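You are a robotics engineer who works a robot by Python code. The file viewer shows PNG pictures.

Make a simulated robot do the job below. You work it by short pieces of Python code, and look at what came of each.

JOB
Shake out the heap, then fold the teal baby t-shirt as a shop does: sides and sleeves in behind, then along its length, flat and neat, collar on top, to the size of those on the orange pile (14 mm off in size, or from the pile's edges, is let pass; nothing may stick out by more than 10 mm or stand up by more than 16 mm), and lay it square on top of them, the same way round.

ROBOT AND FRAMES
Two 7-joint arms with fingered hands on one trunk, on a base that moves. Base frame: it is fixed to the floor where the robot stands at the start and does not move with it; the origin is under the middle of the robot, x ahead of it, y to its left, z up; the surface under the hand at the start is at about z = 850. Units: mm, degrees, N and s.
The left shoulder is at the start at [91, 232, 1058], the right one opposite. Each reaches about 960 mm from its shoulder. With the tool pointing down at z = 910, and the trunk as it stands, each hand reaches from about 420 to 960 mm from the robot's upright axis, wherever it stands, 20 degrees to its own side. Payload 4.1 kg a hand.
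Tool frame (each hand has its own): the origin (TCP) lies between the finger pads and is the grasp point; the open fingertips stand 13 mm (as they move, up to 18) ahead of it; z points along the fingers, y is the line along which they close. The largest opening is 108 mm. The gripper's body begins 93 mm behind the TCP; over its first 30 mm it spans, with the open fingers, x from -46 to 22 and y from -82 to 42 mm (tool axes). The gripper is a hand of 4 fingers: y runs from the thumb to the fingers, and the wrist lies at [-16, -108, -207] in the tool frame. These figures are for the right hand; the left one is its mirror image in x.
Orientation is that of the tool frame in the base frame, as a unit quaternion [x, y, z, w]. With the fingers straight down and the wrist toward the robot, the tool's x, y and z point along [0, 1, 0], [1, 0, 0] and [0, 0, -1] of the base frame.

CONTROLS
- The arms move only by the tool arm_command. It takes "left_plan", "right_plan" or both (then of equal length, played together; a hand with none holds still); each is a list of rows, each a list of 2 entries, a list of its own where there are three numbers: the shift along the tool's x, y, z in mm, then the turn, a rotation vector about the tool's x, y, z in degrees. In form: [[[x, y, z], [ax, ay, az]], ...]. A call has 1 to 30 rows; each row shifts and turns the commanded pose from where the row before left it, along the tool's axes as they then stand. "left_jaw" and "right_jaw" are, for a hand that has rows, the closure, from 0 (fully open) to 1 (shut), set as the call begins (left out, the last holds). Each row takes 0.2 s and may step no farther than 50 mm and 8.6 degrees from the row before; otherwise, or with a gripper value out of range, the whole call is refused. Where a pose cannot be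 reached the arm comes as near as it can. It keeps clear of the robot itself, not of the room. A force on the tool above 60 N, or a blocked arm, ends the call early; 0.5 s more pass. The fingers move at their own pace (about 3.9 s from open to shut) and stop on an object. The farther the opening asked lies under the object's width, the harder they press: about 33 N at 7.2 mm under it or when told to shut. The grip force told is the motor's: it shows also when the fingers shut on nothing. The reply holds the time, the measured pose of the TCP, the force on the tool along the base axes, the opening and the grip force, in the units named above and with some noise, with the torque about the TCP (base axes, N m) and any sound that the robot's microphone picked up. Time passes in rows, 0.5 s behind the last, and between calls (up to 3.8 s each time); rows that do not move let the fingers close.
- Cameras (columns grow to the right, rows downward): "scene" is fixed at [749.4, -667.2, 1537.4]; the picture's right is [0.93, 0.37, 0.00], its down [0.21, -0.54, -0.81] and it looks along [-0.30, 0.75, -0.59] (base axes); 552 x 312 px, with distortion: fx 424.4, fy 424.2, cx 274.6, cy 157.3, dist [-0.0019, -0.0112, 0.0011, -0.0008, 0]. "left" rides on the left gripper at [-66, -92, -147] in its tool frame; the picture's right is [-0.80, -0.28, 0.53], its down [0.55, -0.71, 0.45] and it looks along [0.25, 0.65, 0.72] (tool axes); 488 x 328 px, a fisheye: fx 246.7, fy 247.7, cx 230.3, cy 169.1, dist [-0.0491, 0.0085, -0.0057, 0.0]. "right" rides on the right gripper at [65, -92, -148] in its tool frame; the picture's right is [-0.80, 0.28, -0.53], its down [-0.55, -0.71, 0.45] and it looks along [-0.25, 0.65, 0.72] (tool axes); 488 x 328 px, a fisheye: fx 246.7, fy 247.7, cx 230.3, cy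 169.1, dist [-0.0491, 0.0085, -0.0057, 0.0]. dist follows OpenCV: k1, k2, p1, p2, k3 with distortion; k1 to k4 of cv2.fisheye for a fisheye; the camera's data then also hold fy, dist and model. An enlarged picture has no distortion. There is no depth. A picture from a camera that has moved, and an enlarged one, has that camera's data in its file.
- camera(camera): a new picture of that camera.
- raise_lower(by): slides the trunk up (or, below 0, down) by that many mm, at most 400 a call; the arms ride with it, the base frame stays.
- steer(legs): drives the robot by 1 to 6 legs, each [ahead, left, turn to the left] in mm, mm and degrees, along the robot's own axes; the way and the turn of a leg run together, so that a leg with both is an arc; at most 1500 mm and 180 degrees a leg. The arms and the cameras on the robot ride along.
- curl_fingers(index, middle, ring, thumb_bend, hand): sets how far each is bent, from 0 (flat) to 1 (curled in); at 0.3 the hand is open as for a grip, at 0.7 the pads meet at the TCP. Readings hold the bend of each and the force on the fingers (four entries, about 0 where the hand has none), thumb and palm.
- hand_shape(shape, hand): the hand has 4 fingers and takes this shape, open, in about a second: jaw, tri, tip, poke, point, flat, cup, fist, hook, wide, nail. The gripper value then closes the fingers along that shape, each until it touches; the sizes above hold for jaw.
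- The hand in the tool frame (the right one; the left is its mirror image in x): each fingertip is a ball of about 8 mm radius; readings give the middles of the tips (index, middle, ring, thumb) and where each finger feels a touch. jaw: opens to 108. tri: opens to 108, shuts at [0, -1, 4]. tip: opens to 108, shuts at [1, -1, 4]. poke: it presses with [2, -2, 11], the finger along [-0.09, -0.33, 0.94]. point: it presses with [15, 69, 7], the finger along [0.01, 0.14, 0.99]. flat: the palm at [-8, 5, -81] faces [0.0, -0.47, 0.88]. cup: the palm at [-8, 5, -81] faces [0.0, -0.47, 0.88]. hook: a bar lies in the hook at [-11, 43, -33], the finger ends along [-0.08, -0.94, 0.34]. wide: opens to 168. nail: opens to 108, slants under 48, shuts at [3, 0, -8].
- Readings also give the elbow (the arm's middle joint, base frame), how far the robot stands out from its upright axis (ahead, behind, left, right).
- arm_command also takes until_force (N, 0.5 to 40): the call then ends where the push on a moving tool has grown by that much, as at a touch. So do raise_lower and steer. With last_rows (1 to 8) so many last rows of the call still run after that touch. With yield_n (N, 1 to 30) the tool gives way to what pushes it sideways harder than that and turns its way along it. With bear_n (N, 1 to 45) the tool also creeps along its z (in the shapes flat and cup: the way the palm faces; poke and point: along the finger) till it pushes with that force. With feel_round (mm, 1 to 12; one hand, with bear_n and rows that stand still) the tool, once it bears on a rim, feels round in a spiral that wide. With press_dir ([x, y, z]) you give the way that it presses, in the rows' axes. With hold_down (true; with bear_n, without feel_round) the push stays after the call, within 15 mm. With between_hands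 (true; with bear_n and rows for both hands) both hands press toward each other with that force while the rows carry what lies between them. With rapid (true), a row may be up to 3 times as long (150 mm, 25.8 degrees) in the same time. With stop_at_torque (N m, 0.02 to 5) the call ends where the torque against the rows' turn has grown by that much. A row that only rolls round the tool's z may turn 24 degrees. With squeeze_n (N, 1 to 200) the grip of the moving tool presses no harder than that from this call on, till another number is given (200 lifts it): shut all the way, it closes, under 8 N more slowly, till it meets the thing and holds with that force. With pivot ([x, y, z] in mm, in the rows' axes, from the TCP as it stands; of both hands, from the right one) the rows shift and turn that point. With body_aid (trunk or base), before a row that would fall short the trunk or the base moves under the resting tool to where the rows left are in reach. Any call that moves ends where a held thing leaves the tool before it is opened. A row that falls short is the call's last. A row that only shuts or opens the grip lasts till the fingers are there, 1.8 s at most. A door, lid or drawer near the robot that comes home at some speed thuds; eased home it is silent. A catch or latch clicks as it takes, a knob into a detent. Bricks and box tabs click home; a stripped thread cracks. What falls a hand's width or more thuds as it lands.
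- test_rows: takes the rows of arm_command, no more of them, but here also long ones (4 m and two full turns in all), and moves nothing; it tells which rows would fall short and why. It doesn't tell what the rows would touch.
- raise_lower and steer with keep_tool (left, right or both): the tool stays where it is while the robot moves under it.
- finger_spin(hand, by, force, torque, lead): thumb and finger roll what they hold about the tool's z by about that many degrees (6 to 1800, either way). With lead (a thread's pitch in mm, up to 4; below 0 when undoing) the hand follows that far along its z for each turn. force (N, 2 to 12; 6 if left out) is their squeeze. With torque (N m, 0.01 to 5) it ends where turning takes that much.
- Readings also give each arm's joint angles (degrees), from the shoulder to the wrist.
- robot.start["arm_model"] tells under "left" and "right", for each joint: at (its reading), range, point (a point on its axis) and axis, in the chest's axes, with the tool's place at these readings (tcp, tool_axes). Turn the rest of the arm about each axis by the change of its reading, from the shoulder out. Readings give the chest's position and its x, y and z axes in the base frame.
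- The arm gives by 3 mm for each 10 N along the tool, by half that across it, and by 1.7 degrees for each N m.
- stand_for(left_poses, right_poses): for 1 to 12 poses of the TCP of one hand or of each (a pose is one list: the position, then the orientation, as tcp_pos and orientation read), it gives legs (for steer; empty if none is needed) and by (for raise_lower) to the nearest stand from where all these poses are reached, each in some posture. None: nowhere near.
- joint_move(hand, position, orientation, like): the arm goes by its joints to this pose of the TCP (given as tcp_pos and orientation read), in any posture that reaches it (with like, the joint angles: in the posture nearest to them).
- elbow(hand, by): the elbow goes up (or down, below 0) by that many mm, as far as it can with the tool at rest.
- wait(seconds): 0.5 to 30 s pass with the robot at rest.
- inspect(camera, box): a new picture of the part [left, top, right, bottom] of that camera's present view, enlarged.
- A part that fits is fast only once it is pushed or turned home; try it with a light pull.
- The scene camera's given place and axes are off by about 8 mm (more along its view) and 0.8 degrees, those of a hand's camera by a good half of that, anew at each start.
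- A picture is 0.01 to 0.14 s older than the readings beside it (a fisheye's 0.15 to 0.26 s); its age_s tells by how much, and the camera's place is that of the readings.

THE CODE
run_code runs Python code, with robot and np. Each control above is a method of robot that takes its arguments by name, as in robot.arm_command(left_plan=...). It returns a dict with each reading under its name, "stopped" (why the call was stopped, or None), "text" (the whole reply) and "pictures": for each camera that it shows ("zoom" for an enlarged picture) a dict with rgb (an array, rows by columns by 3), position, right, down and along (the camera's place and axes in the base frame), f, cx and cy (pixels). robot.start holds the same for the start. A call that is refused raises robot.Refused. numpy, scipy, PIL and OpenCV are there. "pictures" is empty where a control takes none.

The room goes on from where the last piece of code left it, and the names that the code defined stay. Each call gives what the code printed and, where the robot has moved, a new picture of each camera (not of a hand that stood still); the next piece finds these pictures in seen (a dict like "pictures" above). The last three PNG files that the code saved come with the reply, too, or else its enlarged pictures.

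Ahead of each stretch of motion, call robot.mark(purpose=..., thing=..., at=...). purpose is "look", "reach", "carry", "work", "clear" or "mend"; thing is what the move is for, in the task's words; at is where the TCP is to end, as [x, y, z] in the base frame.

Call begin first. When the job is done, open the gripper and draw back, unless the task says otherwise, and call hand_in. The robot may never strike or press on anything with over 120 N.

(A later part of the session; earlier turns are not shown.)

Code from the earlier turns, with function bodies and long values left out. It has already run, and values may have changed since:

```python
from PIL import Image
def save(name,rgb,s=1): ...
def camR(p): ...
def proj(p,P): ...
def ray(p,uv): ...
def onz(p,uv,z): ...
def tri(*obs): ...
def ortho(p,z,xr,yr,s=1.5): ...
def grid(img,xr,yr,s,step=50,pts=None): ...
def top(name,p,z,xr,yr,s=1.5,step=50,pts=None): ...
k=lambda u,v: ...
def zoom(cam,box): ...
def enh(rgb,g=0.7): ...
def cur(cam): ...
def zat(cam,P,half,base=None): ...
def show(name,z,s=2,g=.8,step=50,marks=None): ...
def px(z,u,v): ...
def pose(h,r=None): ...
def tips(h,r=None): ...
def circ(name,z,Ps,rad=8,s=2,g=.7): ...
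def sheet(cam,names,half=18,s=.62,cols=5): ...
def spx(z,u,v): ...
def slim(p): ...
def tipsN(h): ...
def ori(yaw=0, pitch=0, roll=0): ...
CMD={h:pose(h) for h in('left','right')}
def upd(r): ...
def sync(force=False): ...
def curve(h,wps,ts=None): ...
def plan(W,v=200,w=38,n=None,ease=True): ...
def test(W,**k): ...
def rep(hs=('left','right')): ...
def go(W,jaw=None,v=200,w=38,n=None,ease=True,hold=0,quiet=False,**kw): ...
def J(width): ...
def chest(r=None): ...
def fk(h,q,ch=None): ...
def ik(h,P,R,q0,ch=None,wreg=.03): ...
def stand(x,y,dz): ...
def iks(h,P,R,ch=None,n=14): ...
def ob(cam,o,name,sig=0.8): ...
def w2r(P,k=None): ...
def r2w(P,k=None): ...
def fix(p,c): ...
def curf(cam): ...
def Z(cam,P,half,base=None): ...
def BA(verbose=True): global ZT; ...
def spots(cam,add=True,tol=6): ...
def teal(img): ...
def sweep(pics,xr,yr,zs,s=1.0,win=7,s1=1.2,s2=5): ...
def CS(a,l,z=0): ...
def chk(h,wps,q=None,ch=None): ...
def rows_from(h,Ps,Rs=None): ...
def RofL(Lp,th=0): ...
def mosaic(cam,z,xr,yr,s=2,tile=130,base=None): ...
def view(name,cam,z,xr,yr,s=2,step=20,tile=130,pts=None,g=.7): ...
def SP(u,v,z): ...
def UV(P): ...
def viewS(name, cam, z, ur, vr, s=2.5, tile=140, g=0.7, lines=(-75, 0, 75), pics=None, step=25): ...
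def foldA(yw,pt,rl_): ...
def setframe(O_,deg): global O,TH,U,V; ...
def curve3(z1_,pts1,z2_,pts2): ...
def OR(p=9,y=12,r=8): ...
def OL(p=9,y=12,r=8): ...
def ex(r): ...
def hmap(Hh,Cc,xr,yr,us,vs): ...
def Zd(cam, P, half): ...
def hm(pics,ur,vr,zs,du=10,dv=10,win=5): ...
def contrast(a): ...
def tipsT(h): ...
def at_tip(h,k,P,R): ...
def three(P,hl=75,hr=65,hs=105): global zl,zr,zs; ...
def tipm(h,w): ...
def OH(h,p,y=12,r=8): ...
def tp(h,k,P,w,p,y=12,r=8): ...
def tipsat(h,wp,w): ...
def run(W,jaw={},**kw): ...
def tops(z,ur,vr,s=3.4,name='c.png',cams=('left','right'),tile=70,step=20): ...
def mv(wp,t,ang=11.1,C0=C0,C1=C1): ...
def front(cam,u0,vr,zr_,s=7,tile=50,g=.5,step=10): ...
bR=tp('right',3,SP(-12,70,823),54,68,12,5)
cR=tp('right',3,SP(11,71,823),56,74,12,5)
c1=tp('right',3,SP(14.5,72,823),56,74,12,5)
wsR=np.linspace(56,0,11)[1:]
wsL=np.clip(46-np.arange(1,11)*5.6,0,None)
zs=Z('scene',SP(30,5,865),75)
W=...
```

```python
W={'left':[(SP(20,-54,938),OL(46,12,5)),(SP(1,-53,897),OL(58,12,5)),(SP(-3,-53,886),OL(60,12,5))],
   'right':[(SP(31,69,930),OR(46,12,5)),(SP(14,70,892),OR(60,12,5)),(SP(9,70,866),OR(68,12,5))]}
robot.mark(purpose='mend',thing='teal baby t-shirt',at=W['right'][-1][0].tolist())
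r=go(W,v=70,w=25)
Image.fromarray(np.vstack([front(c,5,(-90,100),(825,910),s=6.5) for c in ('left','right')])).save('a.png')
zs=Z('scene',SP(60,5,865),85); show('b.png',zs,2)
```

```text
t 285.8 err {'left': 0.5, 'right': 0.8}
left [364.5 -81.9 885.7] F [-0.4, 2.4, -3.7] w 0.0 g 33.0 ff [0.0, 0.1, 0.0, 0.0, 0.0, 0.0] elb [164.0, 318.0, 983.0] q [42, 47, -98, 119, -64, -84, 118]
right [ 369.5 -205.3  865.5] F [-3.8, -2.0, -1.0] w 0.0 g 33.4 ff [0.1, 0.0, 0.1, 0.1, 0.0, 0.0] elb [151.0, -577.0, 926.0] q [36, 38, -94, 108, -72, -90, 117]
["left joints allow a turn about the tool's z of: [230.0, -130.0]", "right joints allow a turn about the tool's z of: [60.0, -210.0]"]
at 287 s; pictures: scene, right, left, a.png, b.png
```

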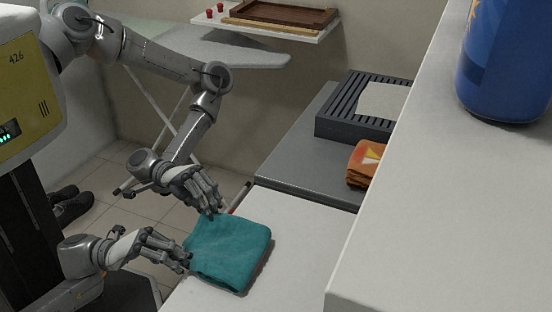

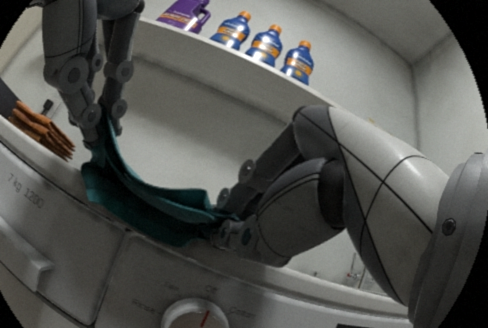

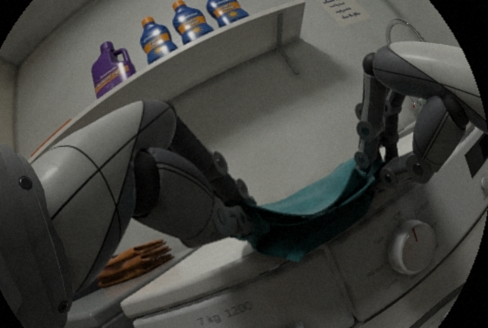

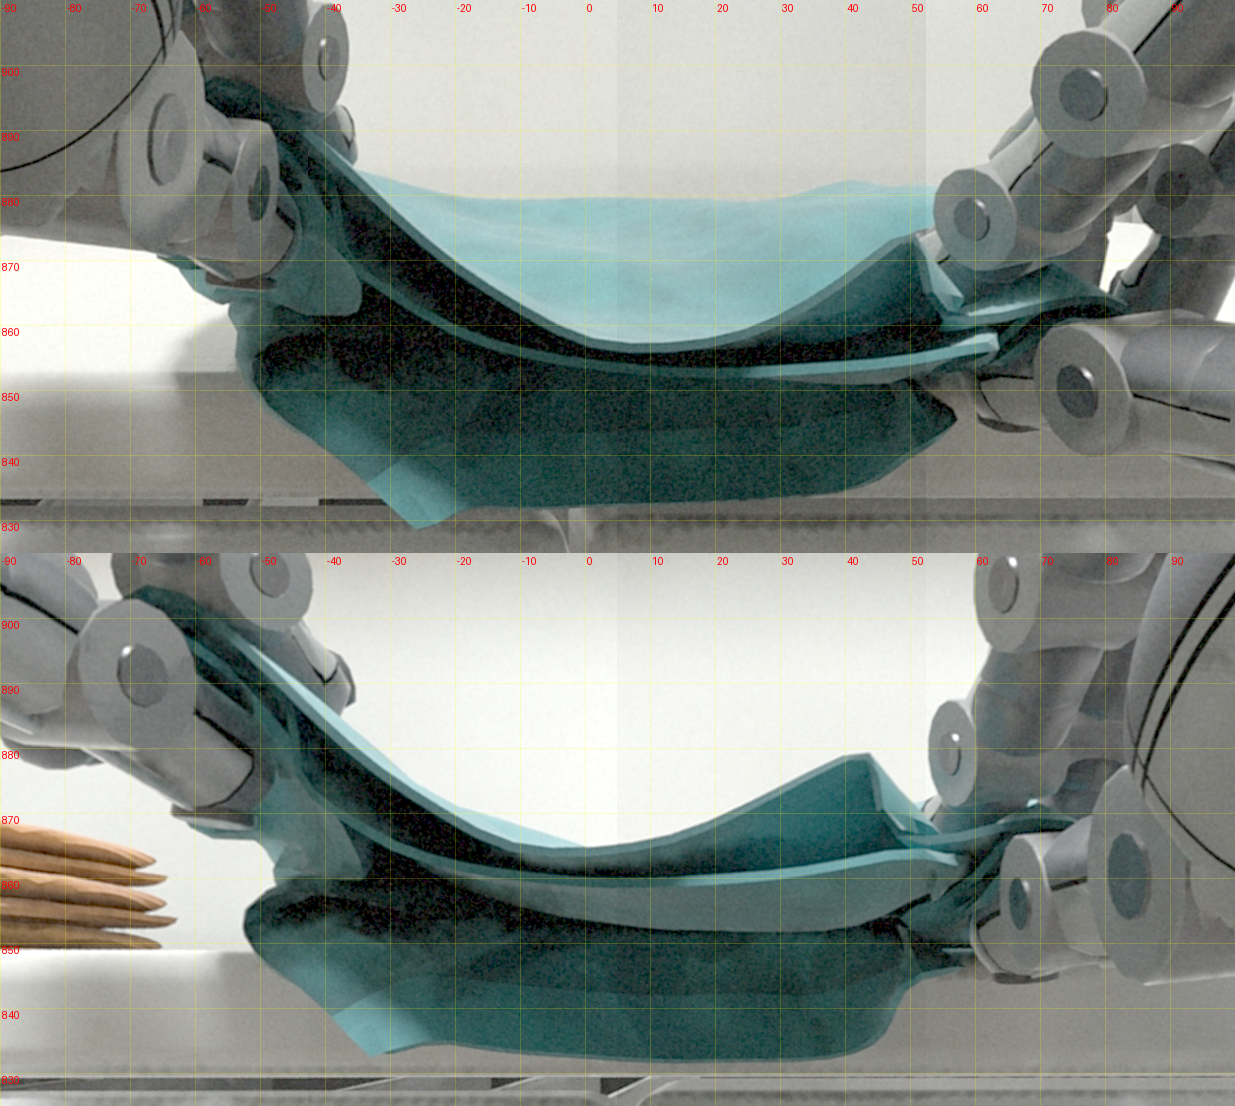

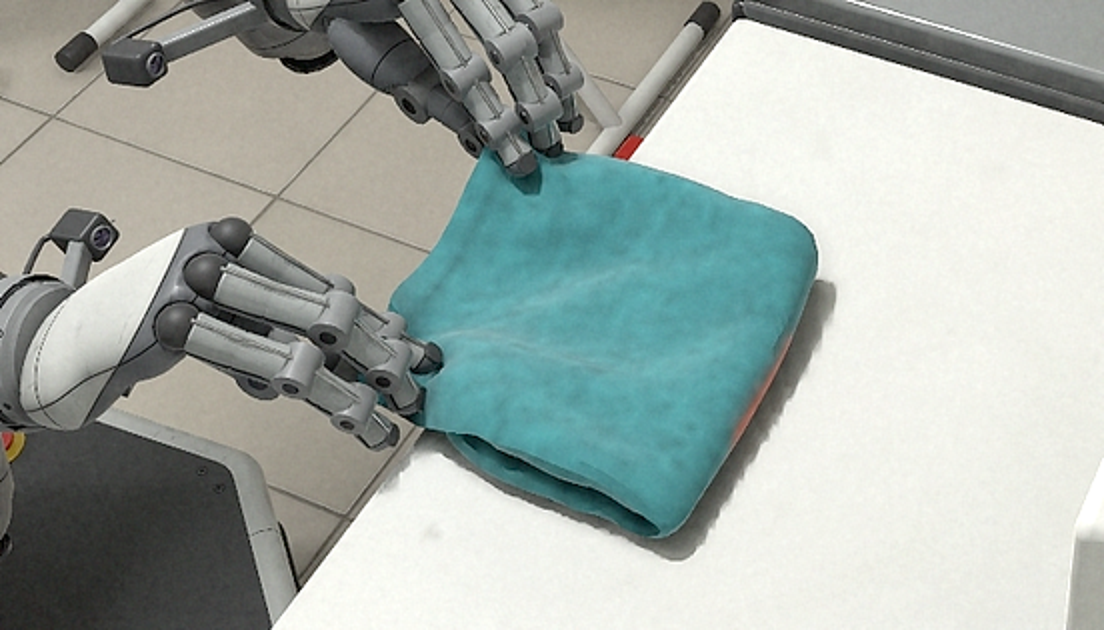

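```python
sync(True)
T0=np.array(UV(tips('right')[3])); print(T0,[UV(t) for t in tips('right')])
ws=np.linspace(0,30,7)[1:]
W={'right':[tp('right',3,SP(T0[0]-1,T0[1],T0[2]+3+i*1.5),w_,68,12,5) for i,w_ in enumerate(ws)]}
W['right']+=[tp('right',3,SP(T0[0]-5,T0[1],T0[2]+14),30,68,12,5),tp('right',3,SP(T0[0]-8,T0[1],T0[2]+18),30,68,12,5)]
robot.mark(purpose='mend',thing='teal baby t-shirt',at=W['right'][-1][0].tolist())
r=run(W,{'right':J(30)})
print([UV(t) for t in tips('right')])
Image.fromarray(np.vstack([front(c,0,(-90,100),(820,905),s=6.5) for c in ('left','right')])).save('a.png')
zs=Z('scene',SP(30,40,865),55); show('b.png',zs,2)
for c in ('left','right'): print(c,UV(curf(c)['position']))
```

```text
[  8.5  68.4 853.1] [(13.7, 59.0, 867.4), (18.0, 77.4, 866.6), (15.8, 95.4, 862.1), (8.5, 68.4, 853.1)]
right [ 367.  -203.   894.1] F [-3.4, -3.1, -2.5] w 30.6 g 0.0 ff [0.0, 0.0, 0.0, 0.0, 0.0, 0.0] elb [153.0, -578.0, 929.0] q [36, 38, -92, 113, -71, -91, 112]
[]
[(18.2, 57.3, 914.1), (21.9, 76.4, 913.0), (21.9, 94.1, 912.5), (0.9, 68.0, 870.6)]
left (-187.9, -29.8, 885.6)
right (-171.8, 35.4, 871.5)
at 291 s; pictures: scene, right, a.png, b.png
```

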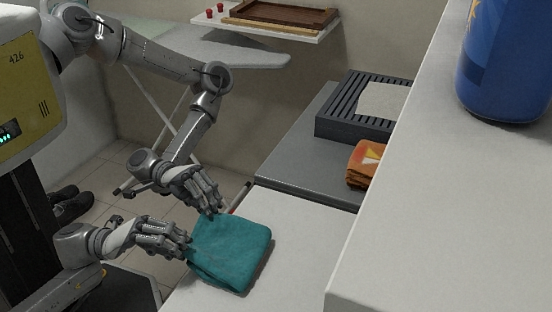

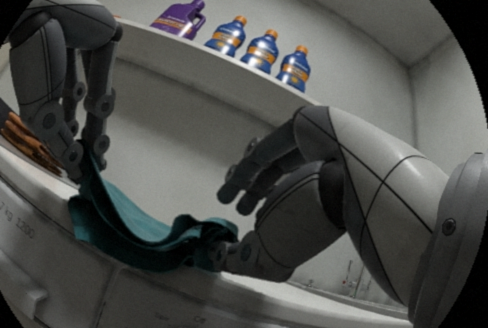

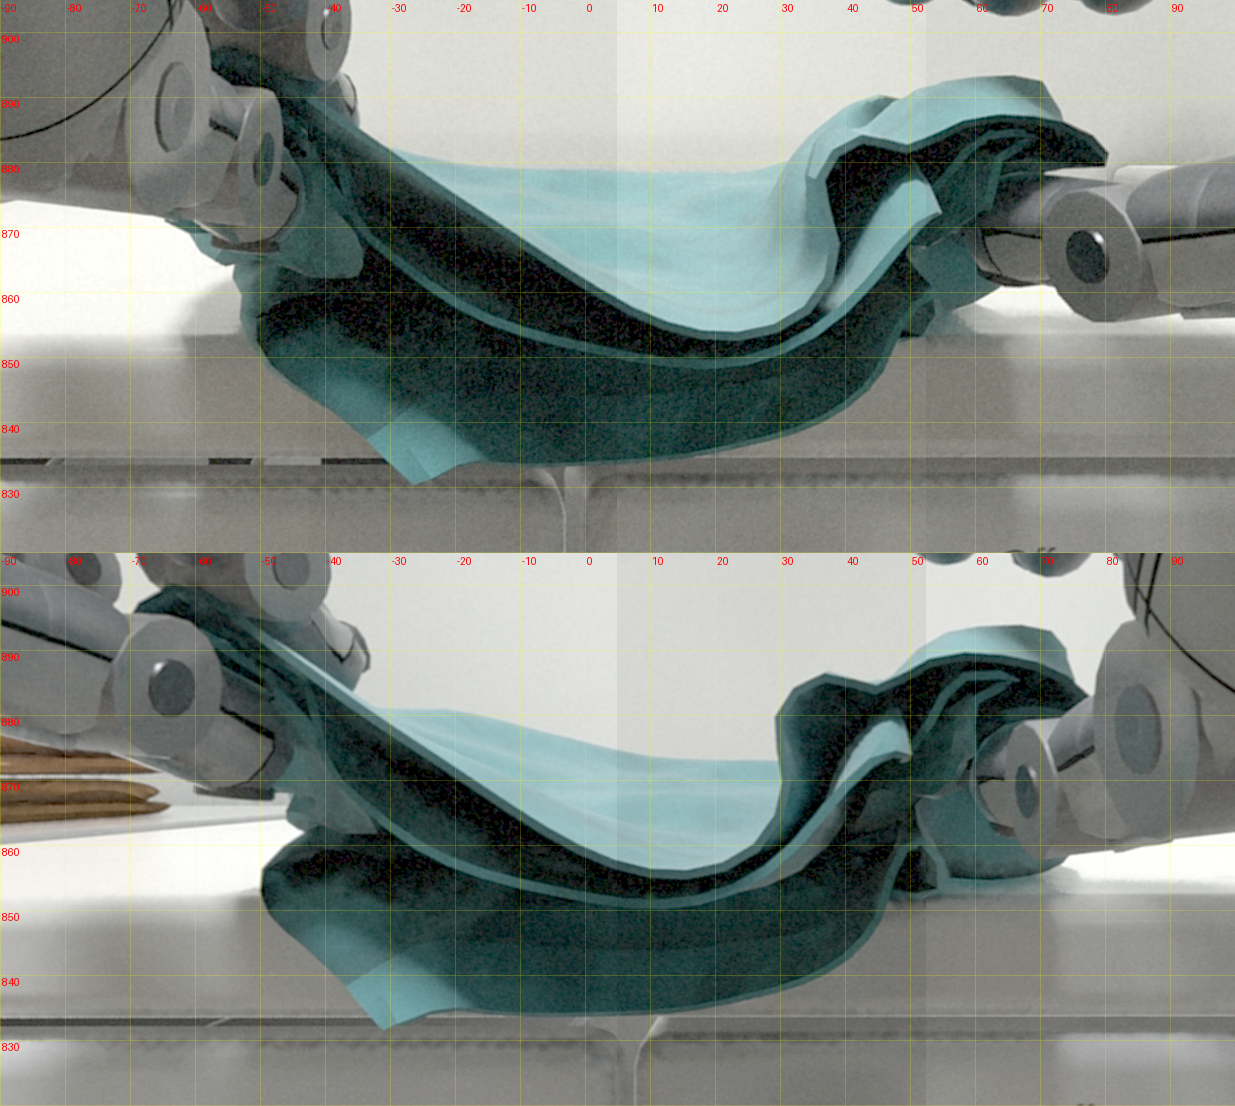

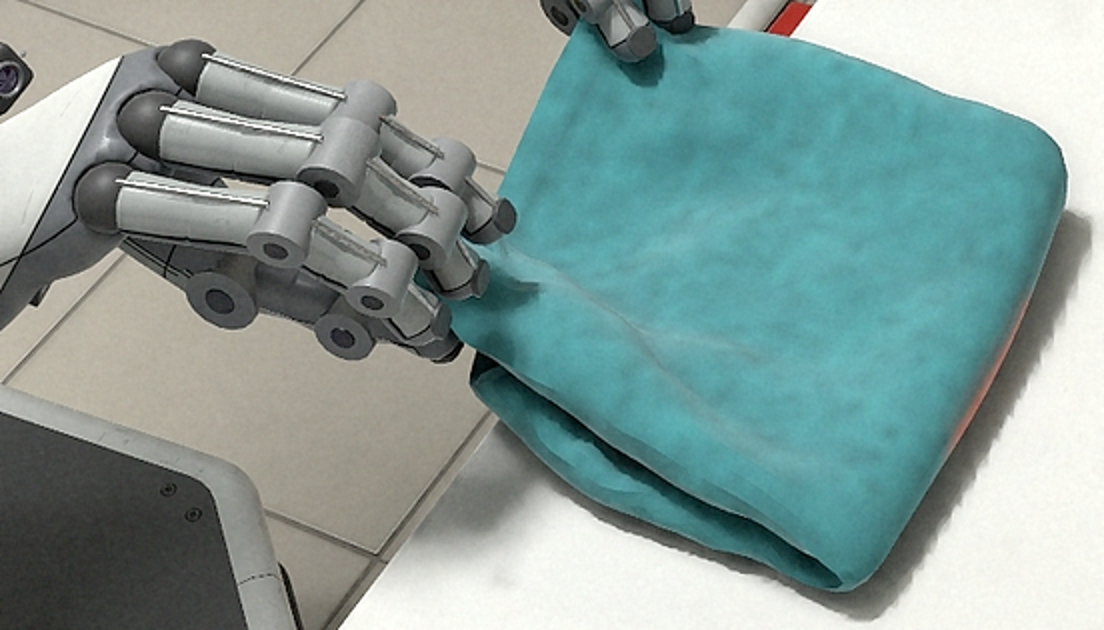

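```python
sync(True)
ws=np.linspace(30,0,7)[1:]
W={'right':[tp('right',3,SP(1,68-i*.3,873+i*.8),w_,66,12,5) for i,w_ in enumerate(ws)]}
robot.mark(purpose='mend',thing='teal baby t-shirt',at=W['right'][-1][0].tolist())
r=run(W,{'right':1})
print([UV(t) for t in tips('right')])
W={'left':[(SP(8,-55,912),OL(54,12,5)),(SP(26,-57,942),OL(44,12,5))],
   'right':[(SP(12,71,912),OR(56,12,5)),(SP(28,72,942),OR(44,12,5))]}
robot.mark(purpose='work',thing='teal baby t-shirt',at=W['right'][-1][0].tolist())
r=go(W,v=70,w=25)
zl=Z('left',SP(30,5,880),[50,90,45]); zr=Z('right',SP(30,5,880),[50,90,45]); zs=Z('scene',SP(60,5,885),90)
Image.fromarray(np.hstack([show(None,zl,1.5,g=.55),show(None,zr,1.5,g=.55)])).save('a.png'); show('b.png',zs,2)
```

```text
right [ 361.6 -202.5  885. ] F [-3.2, -1.6, -2.2] w 0.0 g 33.0 ff [0.1, 0.1, 0.0, 0.0, 0.0, 0.1] elb [152.0, -578.0, 928.0] q [36, 38, -93, 113, -69, -91, 112]
[]
[(5.2, 56.5, 886.0), (11.3, 76.3, 886.2), (8.6, 94.1, 885.3), (-0.3, 66.9, 870.5)]
t 294.2 err {'left': 0.1, 'right': 0.9}
left [393.4 -79.6 942.1] F [-0.4, 2.2, -3.5] w 0.0 g 33.4 ff [0.0, 0.0, 0.0, 0.0, 0.0, 0.0] elb [194.0, 332.0, 1046.0] q [52, 52, -92, 134, -34, -80, 106]
right [ 388.  -208.4  941.2] F [-1.5, -1.5, -1.2] w 0.0 g 33.0 ff [0.0, 0.1, 0.1, 0.0, 0.0, 0.1] elb [188.0, -596.0, 981.0] q [44, 43, -84, 133, -35, -90, 96]
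["left joints allow a turn about the tool's z of: [250.0, -50.0]", "right joints allow a turn about the tool's z of: [50.0, -210.0]"]
at 294 s; pictures: scene, right, left, a.png, b.png
```

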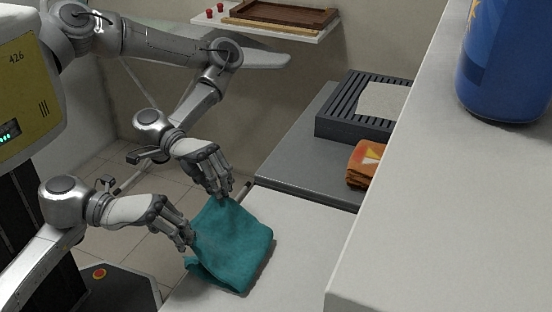

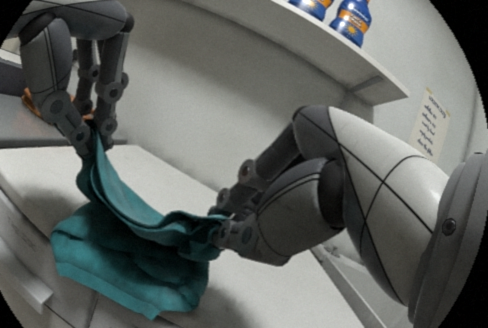

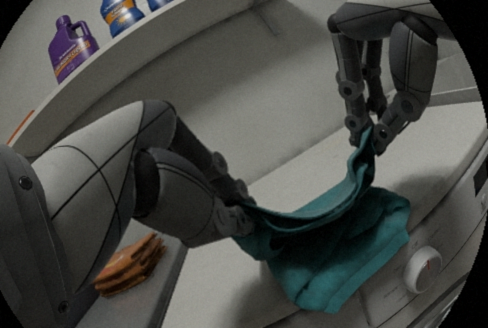

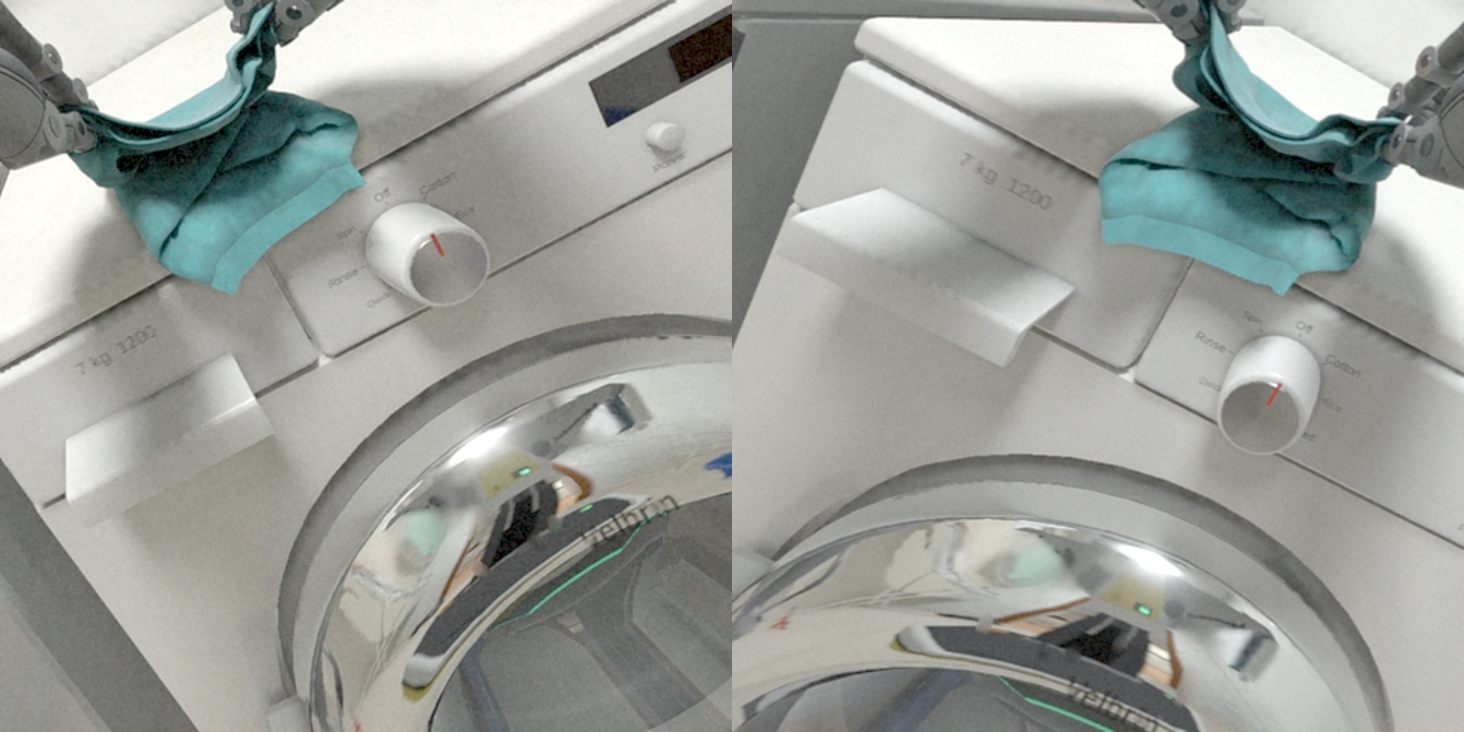

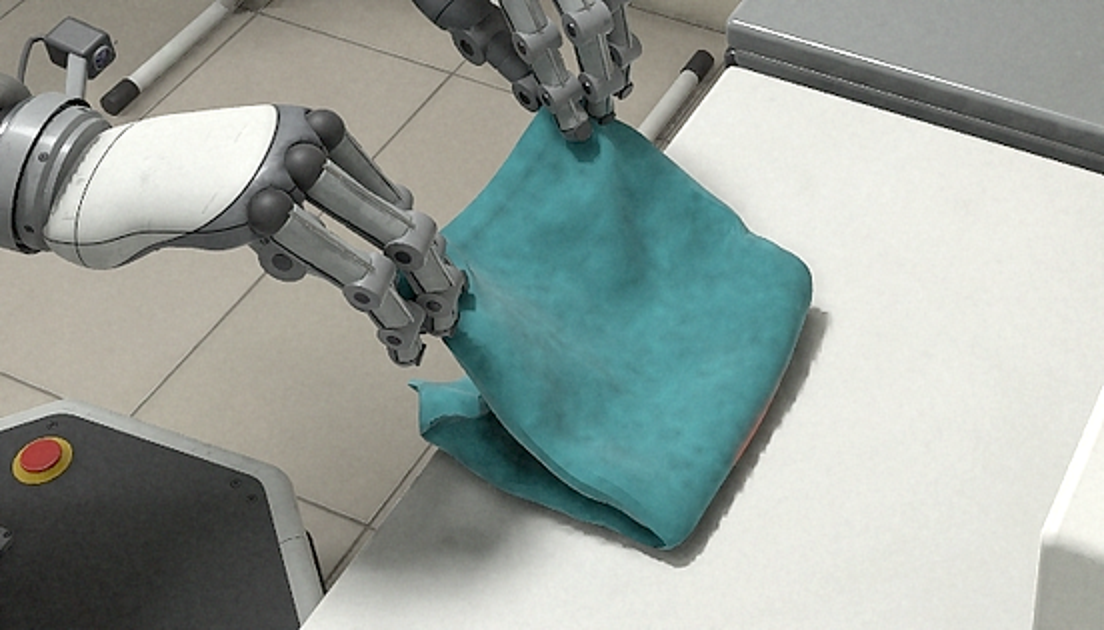

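```python
arc=[(62,975,32),(112,997,20),(160,1000,10)]
W={'left':[(SP(u,-58,z),OL(p,12,5)) for u,z,p in arc],'right':[(SP(u,74,z),OR(p,12,5)) for u,z,p in arc]}
robot.mark(purpose='work',thing='teal baby t-shirt',at=W['right'][-1][0].tolist())
r=go(W,v=90,w=25)
zl=Z('left',SP(150,8,960),[35,85,50]); zr=Z('right',SP(150,8,960),[35,85,50]); zs=Z('scene',SP(100,5,915),100)
tops(860,(-30,180),(-100,110),s=3.3)
Image.fromarray(np.hstack([show(None,zl,1.5,g=.55),show(None,zr,1.5,g=.55)])).save('a.png'); show('b.png',zs,2)
```

```text
t 296.9 err {'left': 1.0, 'right': 0.5}
left [ 527.8  -86.1 1000.6] F [0.1, 0.7, -0.8] w 0.0 g 32.7 ff [0.1, 0.0, 0.0, 0.0, 0.0, 0.0] elb [260.0, 294.0, 1216.0] q [81, 54, -84, 118, 39, -60, 86]
right [ 519.6 -218.3  999.6] F [-0.4, -0.5, -0.8] w 0.0 g 33.0 ff [0.1, 0.1, 0.0, 0.1, 0.1, 0.0] elb [262.0, -585.0, 1120.0] q [66, 48, -64, 120, 35, -78, 79]
["left joints allow a turn about the tool's z of: [40.0, -60.0]", "right joints allow a turn about the tool's z of: [60.0, -230.0]"]
at 299 s; pictures: scene, right, left, c.png, a.png, b.png
```

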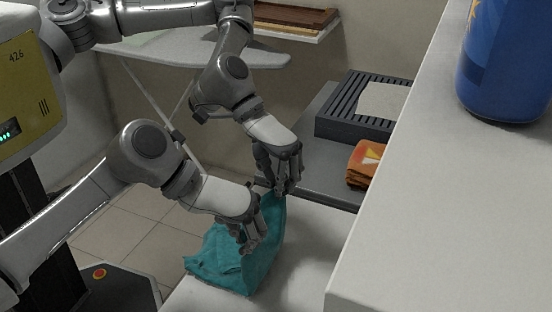

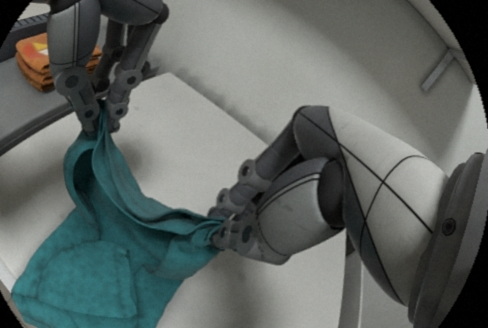

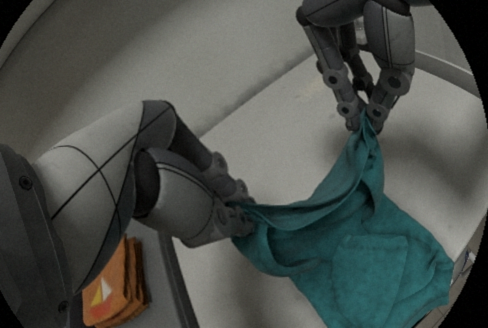

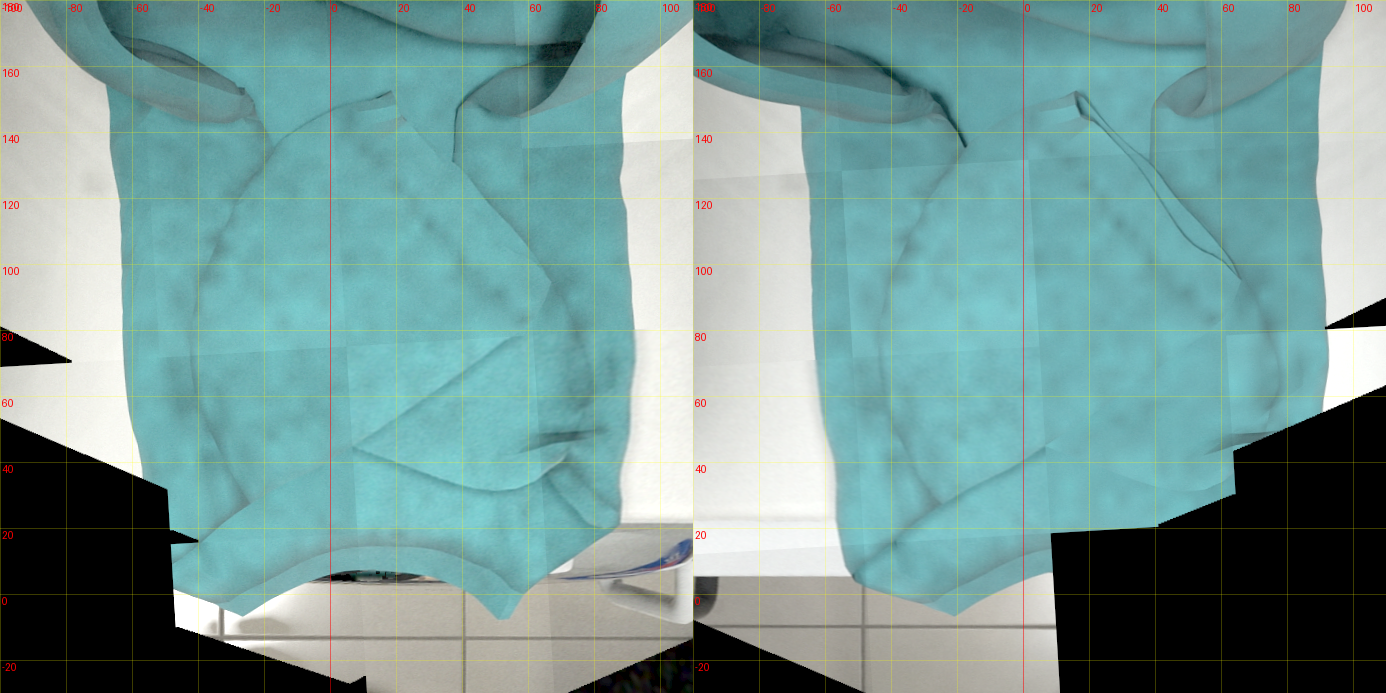

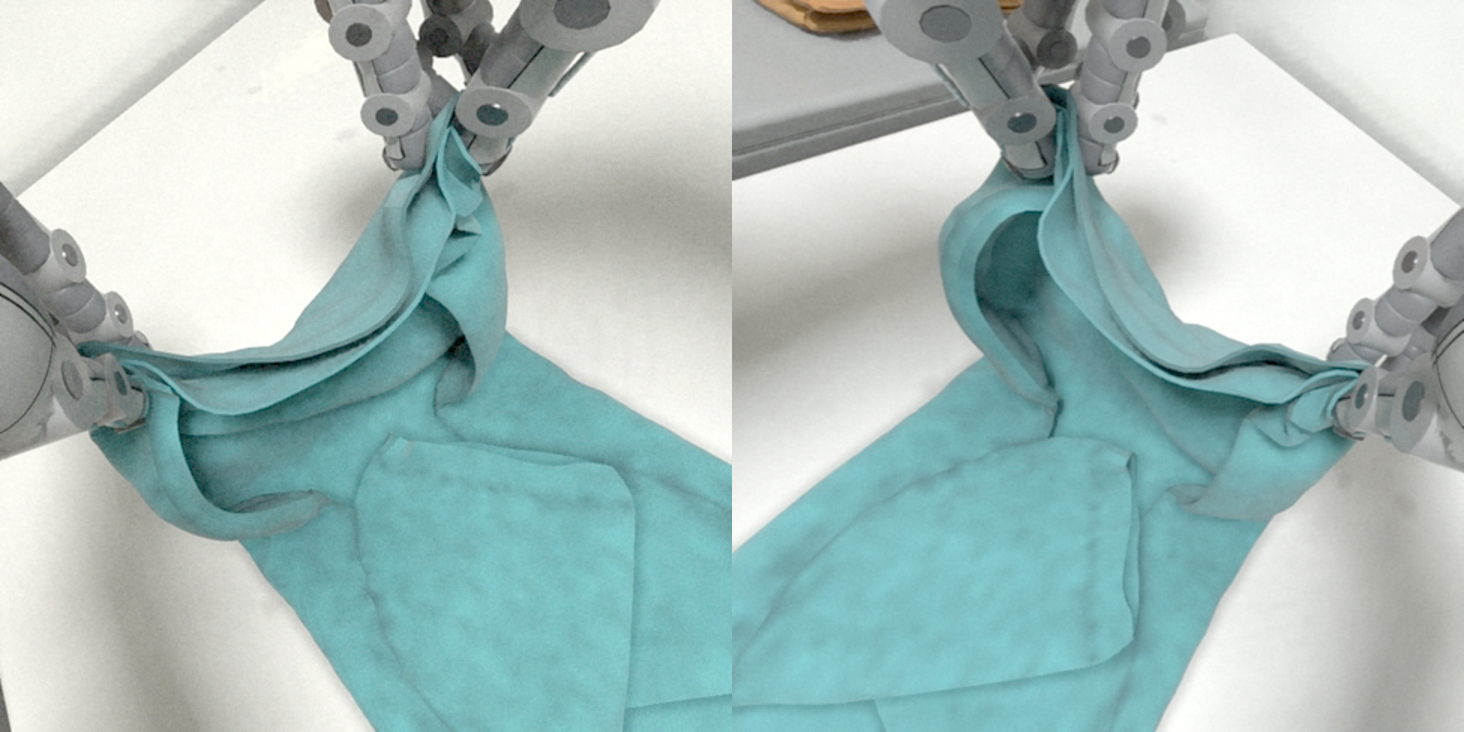

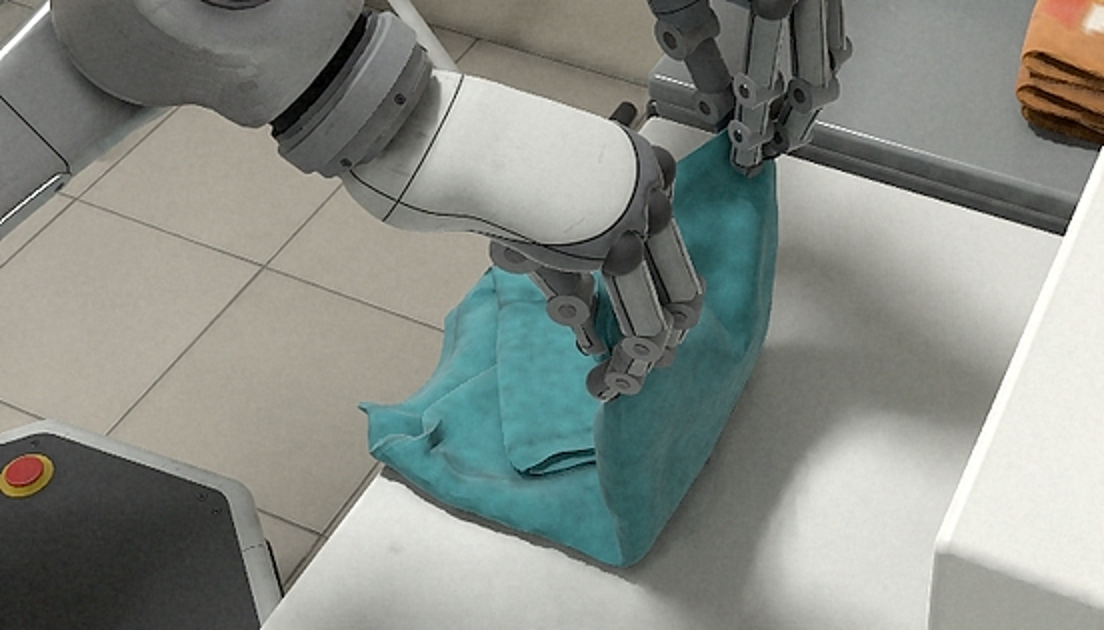

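```python
arc=[(114,997,20),(68,972,33),(39,937,45)]
W={'left':[(SP(u+2,-53,z),OL(p,12,5)) for u,z,p in arc],'right':[(SP(u-2,78,z),OR(p,12,5)) for u,z,p in arc]}
robot.mark(purpose='work',thing='teal baby t-shirt',at=W['right'][-1][0].tolist())
r=go(W,v=90,w=25)
Image.fromarray(np.vstack([front(c,40,(-90,110),(835,945),s=5.5,g=.45) for c in ('left','right')])).save('a.png')
zs=Z('scene',SP(80,10,890),90); show('b.png',zs,2)
```

```text
t 301.5 err {'left': 0.7, 'right': 0.6}
left [408.6 -84.9 936.9] F [-0.8, 2.0, -2.6] w 0.0 g 33.1 ff [0.0, 0.1, 0.0, 0.1, 0.0, 0.1] elb [198.0, 327.0, 1045.0] q [52, 51, -92, 130, -35, -78, 108]
right [ 396.6 -215.   936.5] F [-2.5, -2.4, -2.1] w 0.0 g 32.8 ff [0.0, 0.0, 0.0, 0.0, 0.1, 0.0] elb [180.0, -603.0, 978.0] q [42, 44, -83, 131, -37, -86, 97]
["left joints allow a turn about the tool's z of: [270.0, -60.0]", "right joints allow a turn about the tool's z of: [60.0, -220.0]"]
at 303 s; pictures: scene, right, left, a.png, b.png
```

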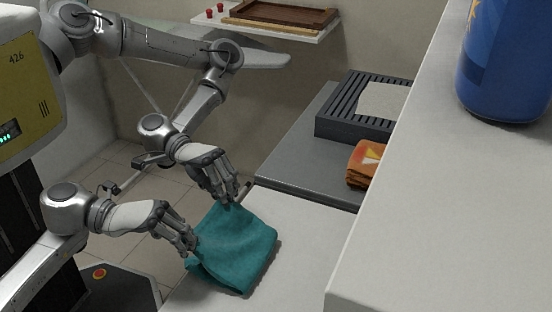

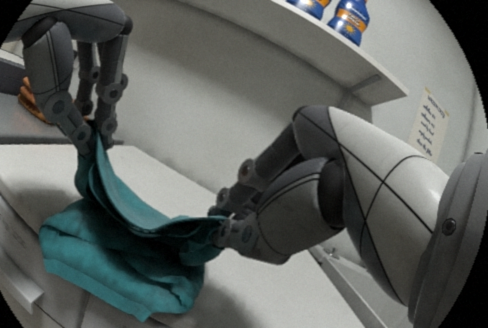

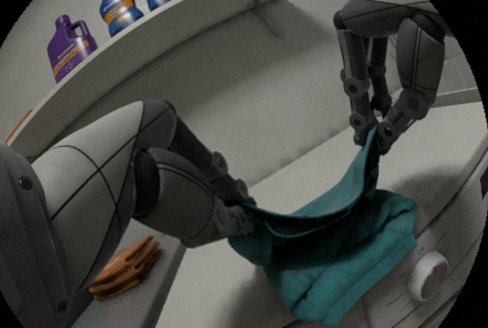

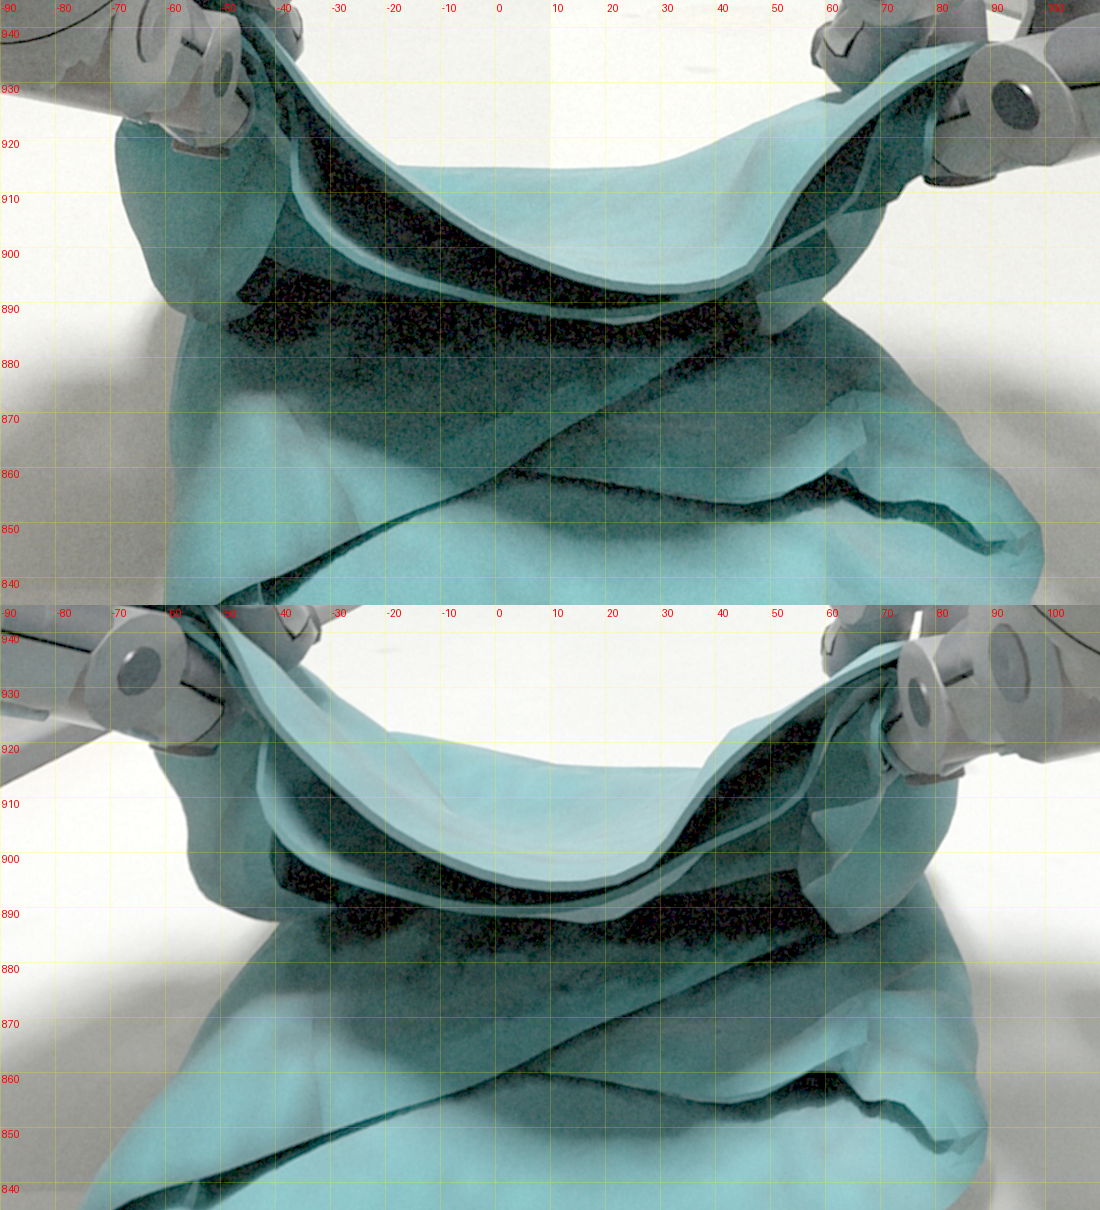

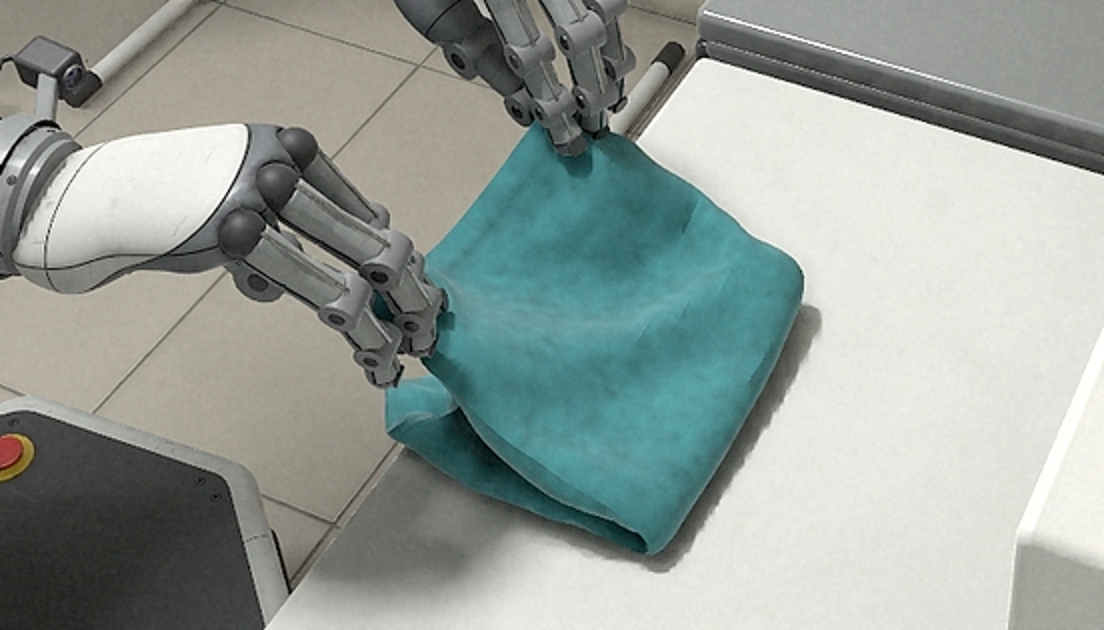

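```python
W={'left':[(SP(28,-52,905),OL(52,12,5)),(SP(23,-50,886),OL(56,12,5))],'right':[(SP(24,77,905),OR(52,12,5)),(SP(19,75,886),OR(56,12,5))]}
robot.mark(purpose='work',thing='teal baby t-shirt',at=W['right'][-1][0].tolist())
r=go(W,v=60,w=25,quiet=True)
A1=np.vstack([front(c,15,(-90,110),(835,915),s=5.5,g=.45) for c in ('left',)])
TL=np.array(UV(tips('left')[3])); TR=np.array(UV(tips('right')[3])); print(TL,TR)
sync(True)
ws=np.linspace(0,36,8)[1:]
W={'left':[tp('left',3,SP(TL[0],TL[1]+i*.5,TL[2]),w_,56,12,5) for i,w_ in enumerate(ws)],'right':[tp('right',3,SP(TR[0],TR[1]-i*.5,TR[2]+1),w_,56,12,5) for i,w_ in enumerate(ws)]}
r=run(W,{'left':J(36),'right':J(36)})
for h in ('left','right'): print(h,[UV(t) for t in tips(h)])
Image.fromarray(np.vstack([A1]+[front(c,10,(-90,110),(835,915),s=5.5,g=.45) for c in ('left','right')])).save('a.png')
zs=Z('scene',SP(80,10,875),90); show('b.png',zs,2)
for c in ('left','right'): print(c,UV(curf(c)['position']))
```

```text
["left joints allow a turn about the tool's z of: [140.0, -60.0]", "right joints allow a turn about the tool's z of: [60.0, -210.0]"]
[ 20.9 -49.5 876.5] [ 15.2  73.2 874.5]
left [400.  -93.4 899.5] F [0.0, 2.5, -4.0] w 37.5 g 0.1 ff [0.0, 0.1, 0.0, 0.0, 0.0, 0.0] elb [181.0, 311.0, 996.0] q [46, 46, -94, 119, -55, -80, 116]
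right [ 388.3 -204.   899. ] F [-3.2, -1.4, -2.8] w 36.3 g 0.1 ff [0.0, 0.0, 0.1, 0.1, 0.0, 0.0] elb [159.0, -589.0, 943.0] q [38, 40, -87, 120, -56, -85, 106]
[]
left [(49.1, -33.4, 919.9), (52.8, -51.4, 918.0), (52.9, -68.5, 918.5), (20.7, -46.8, 875.9)]
right [(44.6, 57.1, 918.8), (48.1, 75.7, 917.0), (48.1, 93.2, 918.1), (16.8, 70.2, 876.1)]
left (-151.4, -20.3, 910.2)
right (-152.2, 39.1, 912.3)
at 307 s; pictures: scene, right, left, a.png, b.png
```

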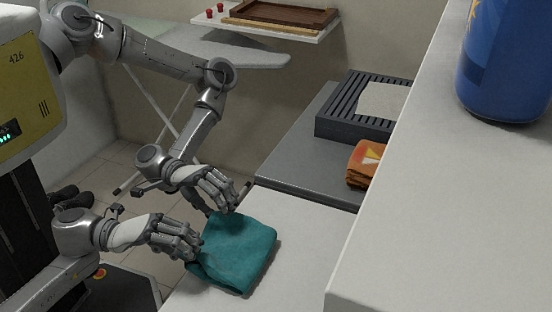

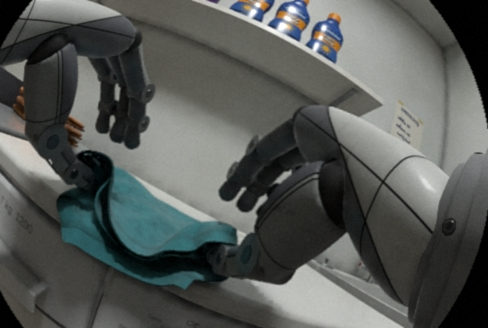

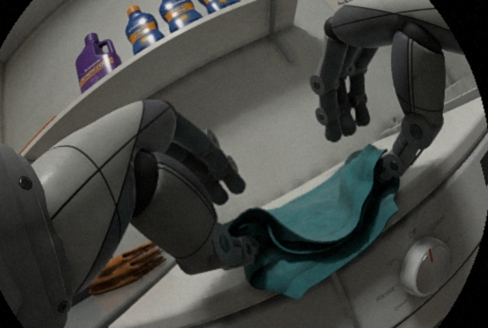

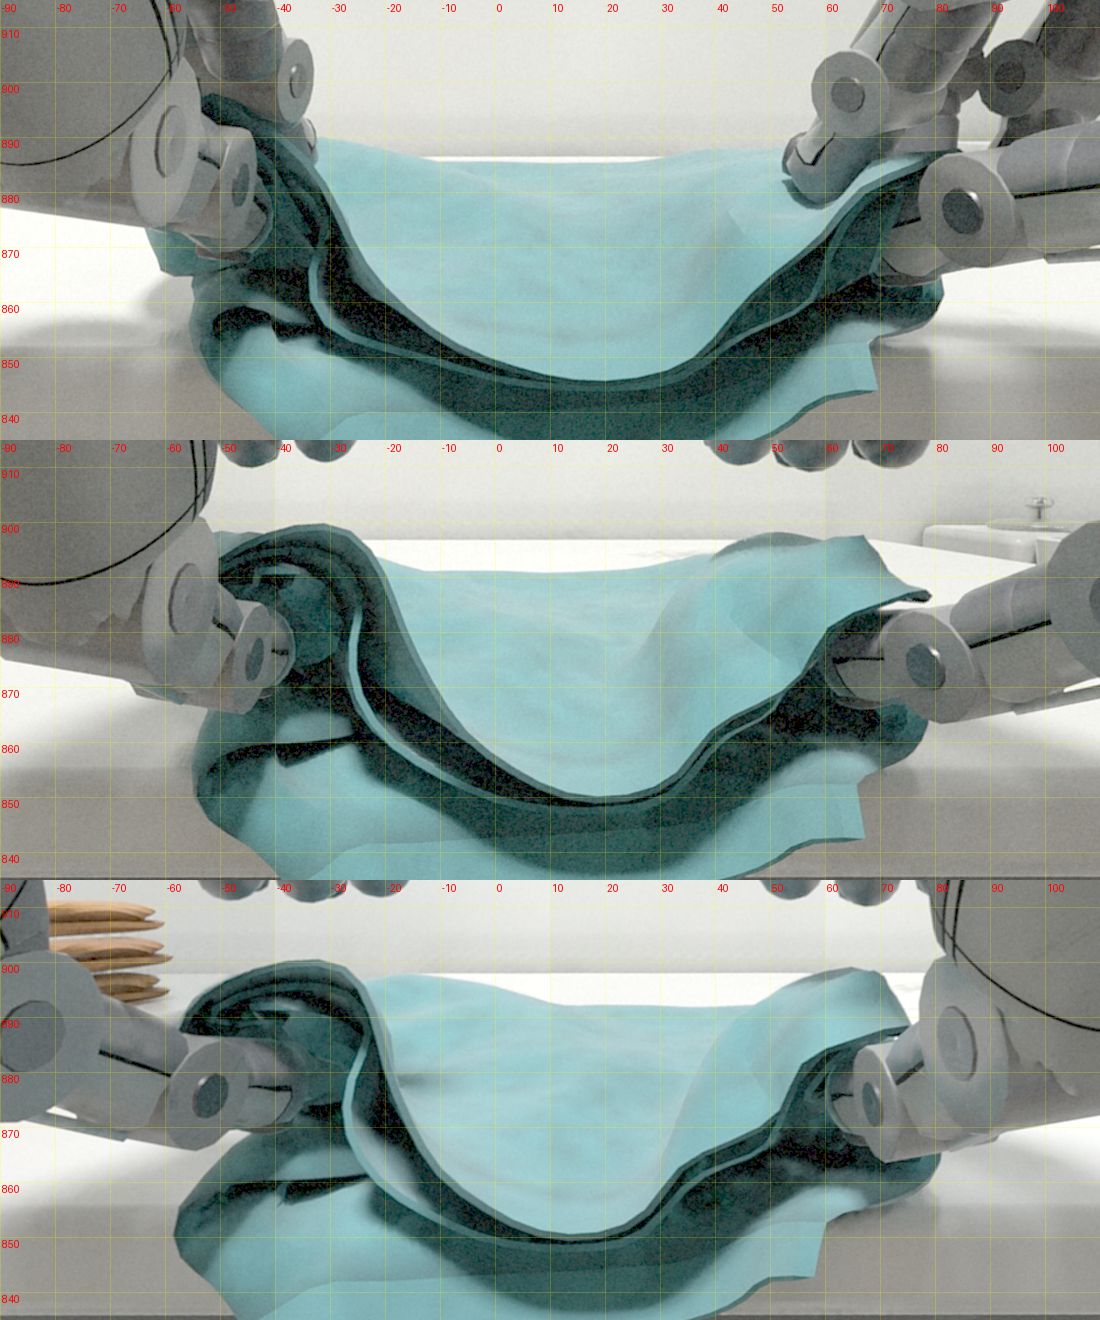

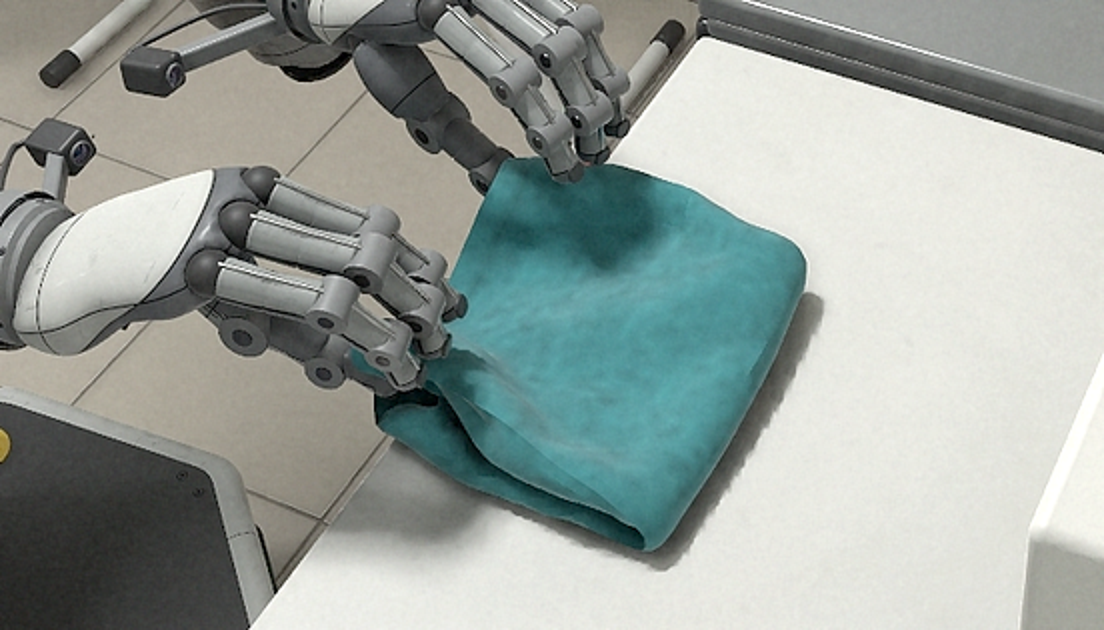

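```python
viewS('b.png','scene',862,(-40,190),(-100,120),s=3.6,tile=110,step=10)
Image.fromarray(np.vstack([front(c,-5,(-80,100),(815,905),s=6,g=.45) for c in ('left','right')])).save('a.png')
```

```text
at 307 s; pictures: b.png, a.png
```

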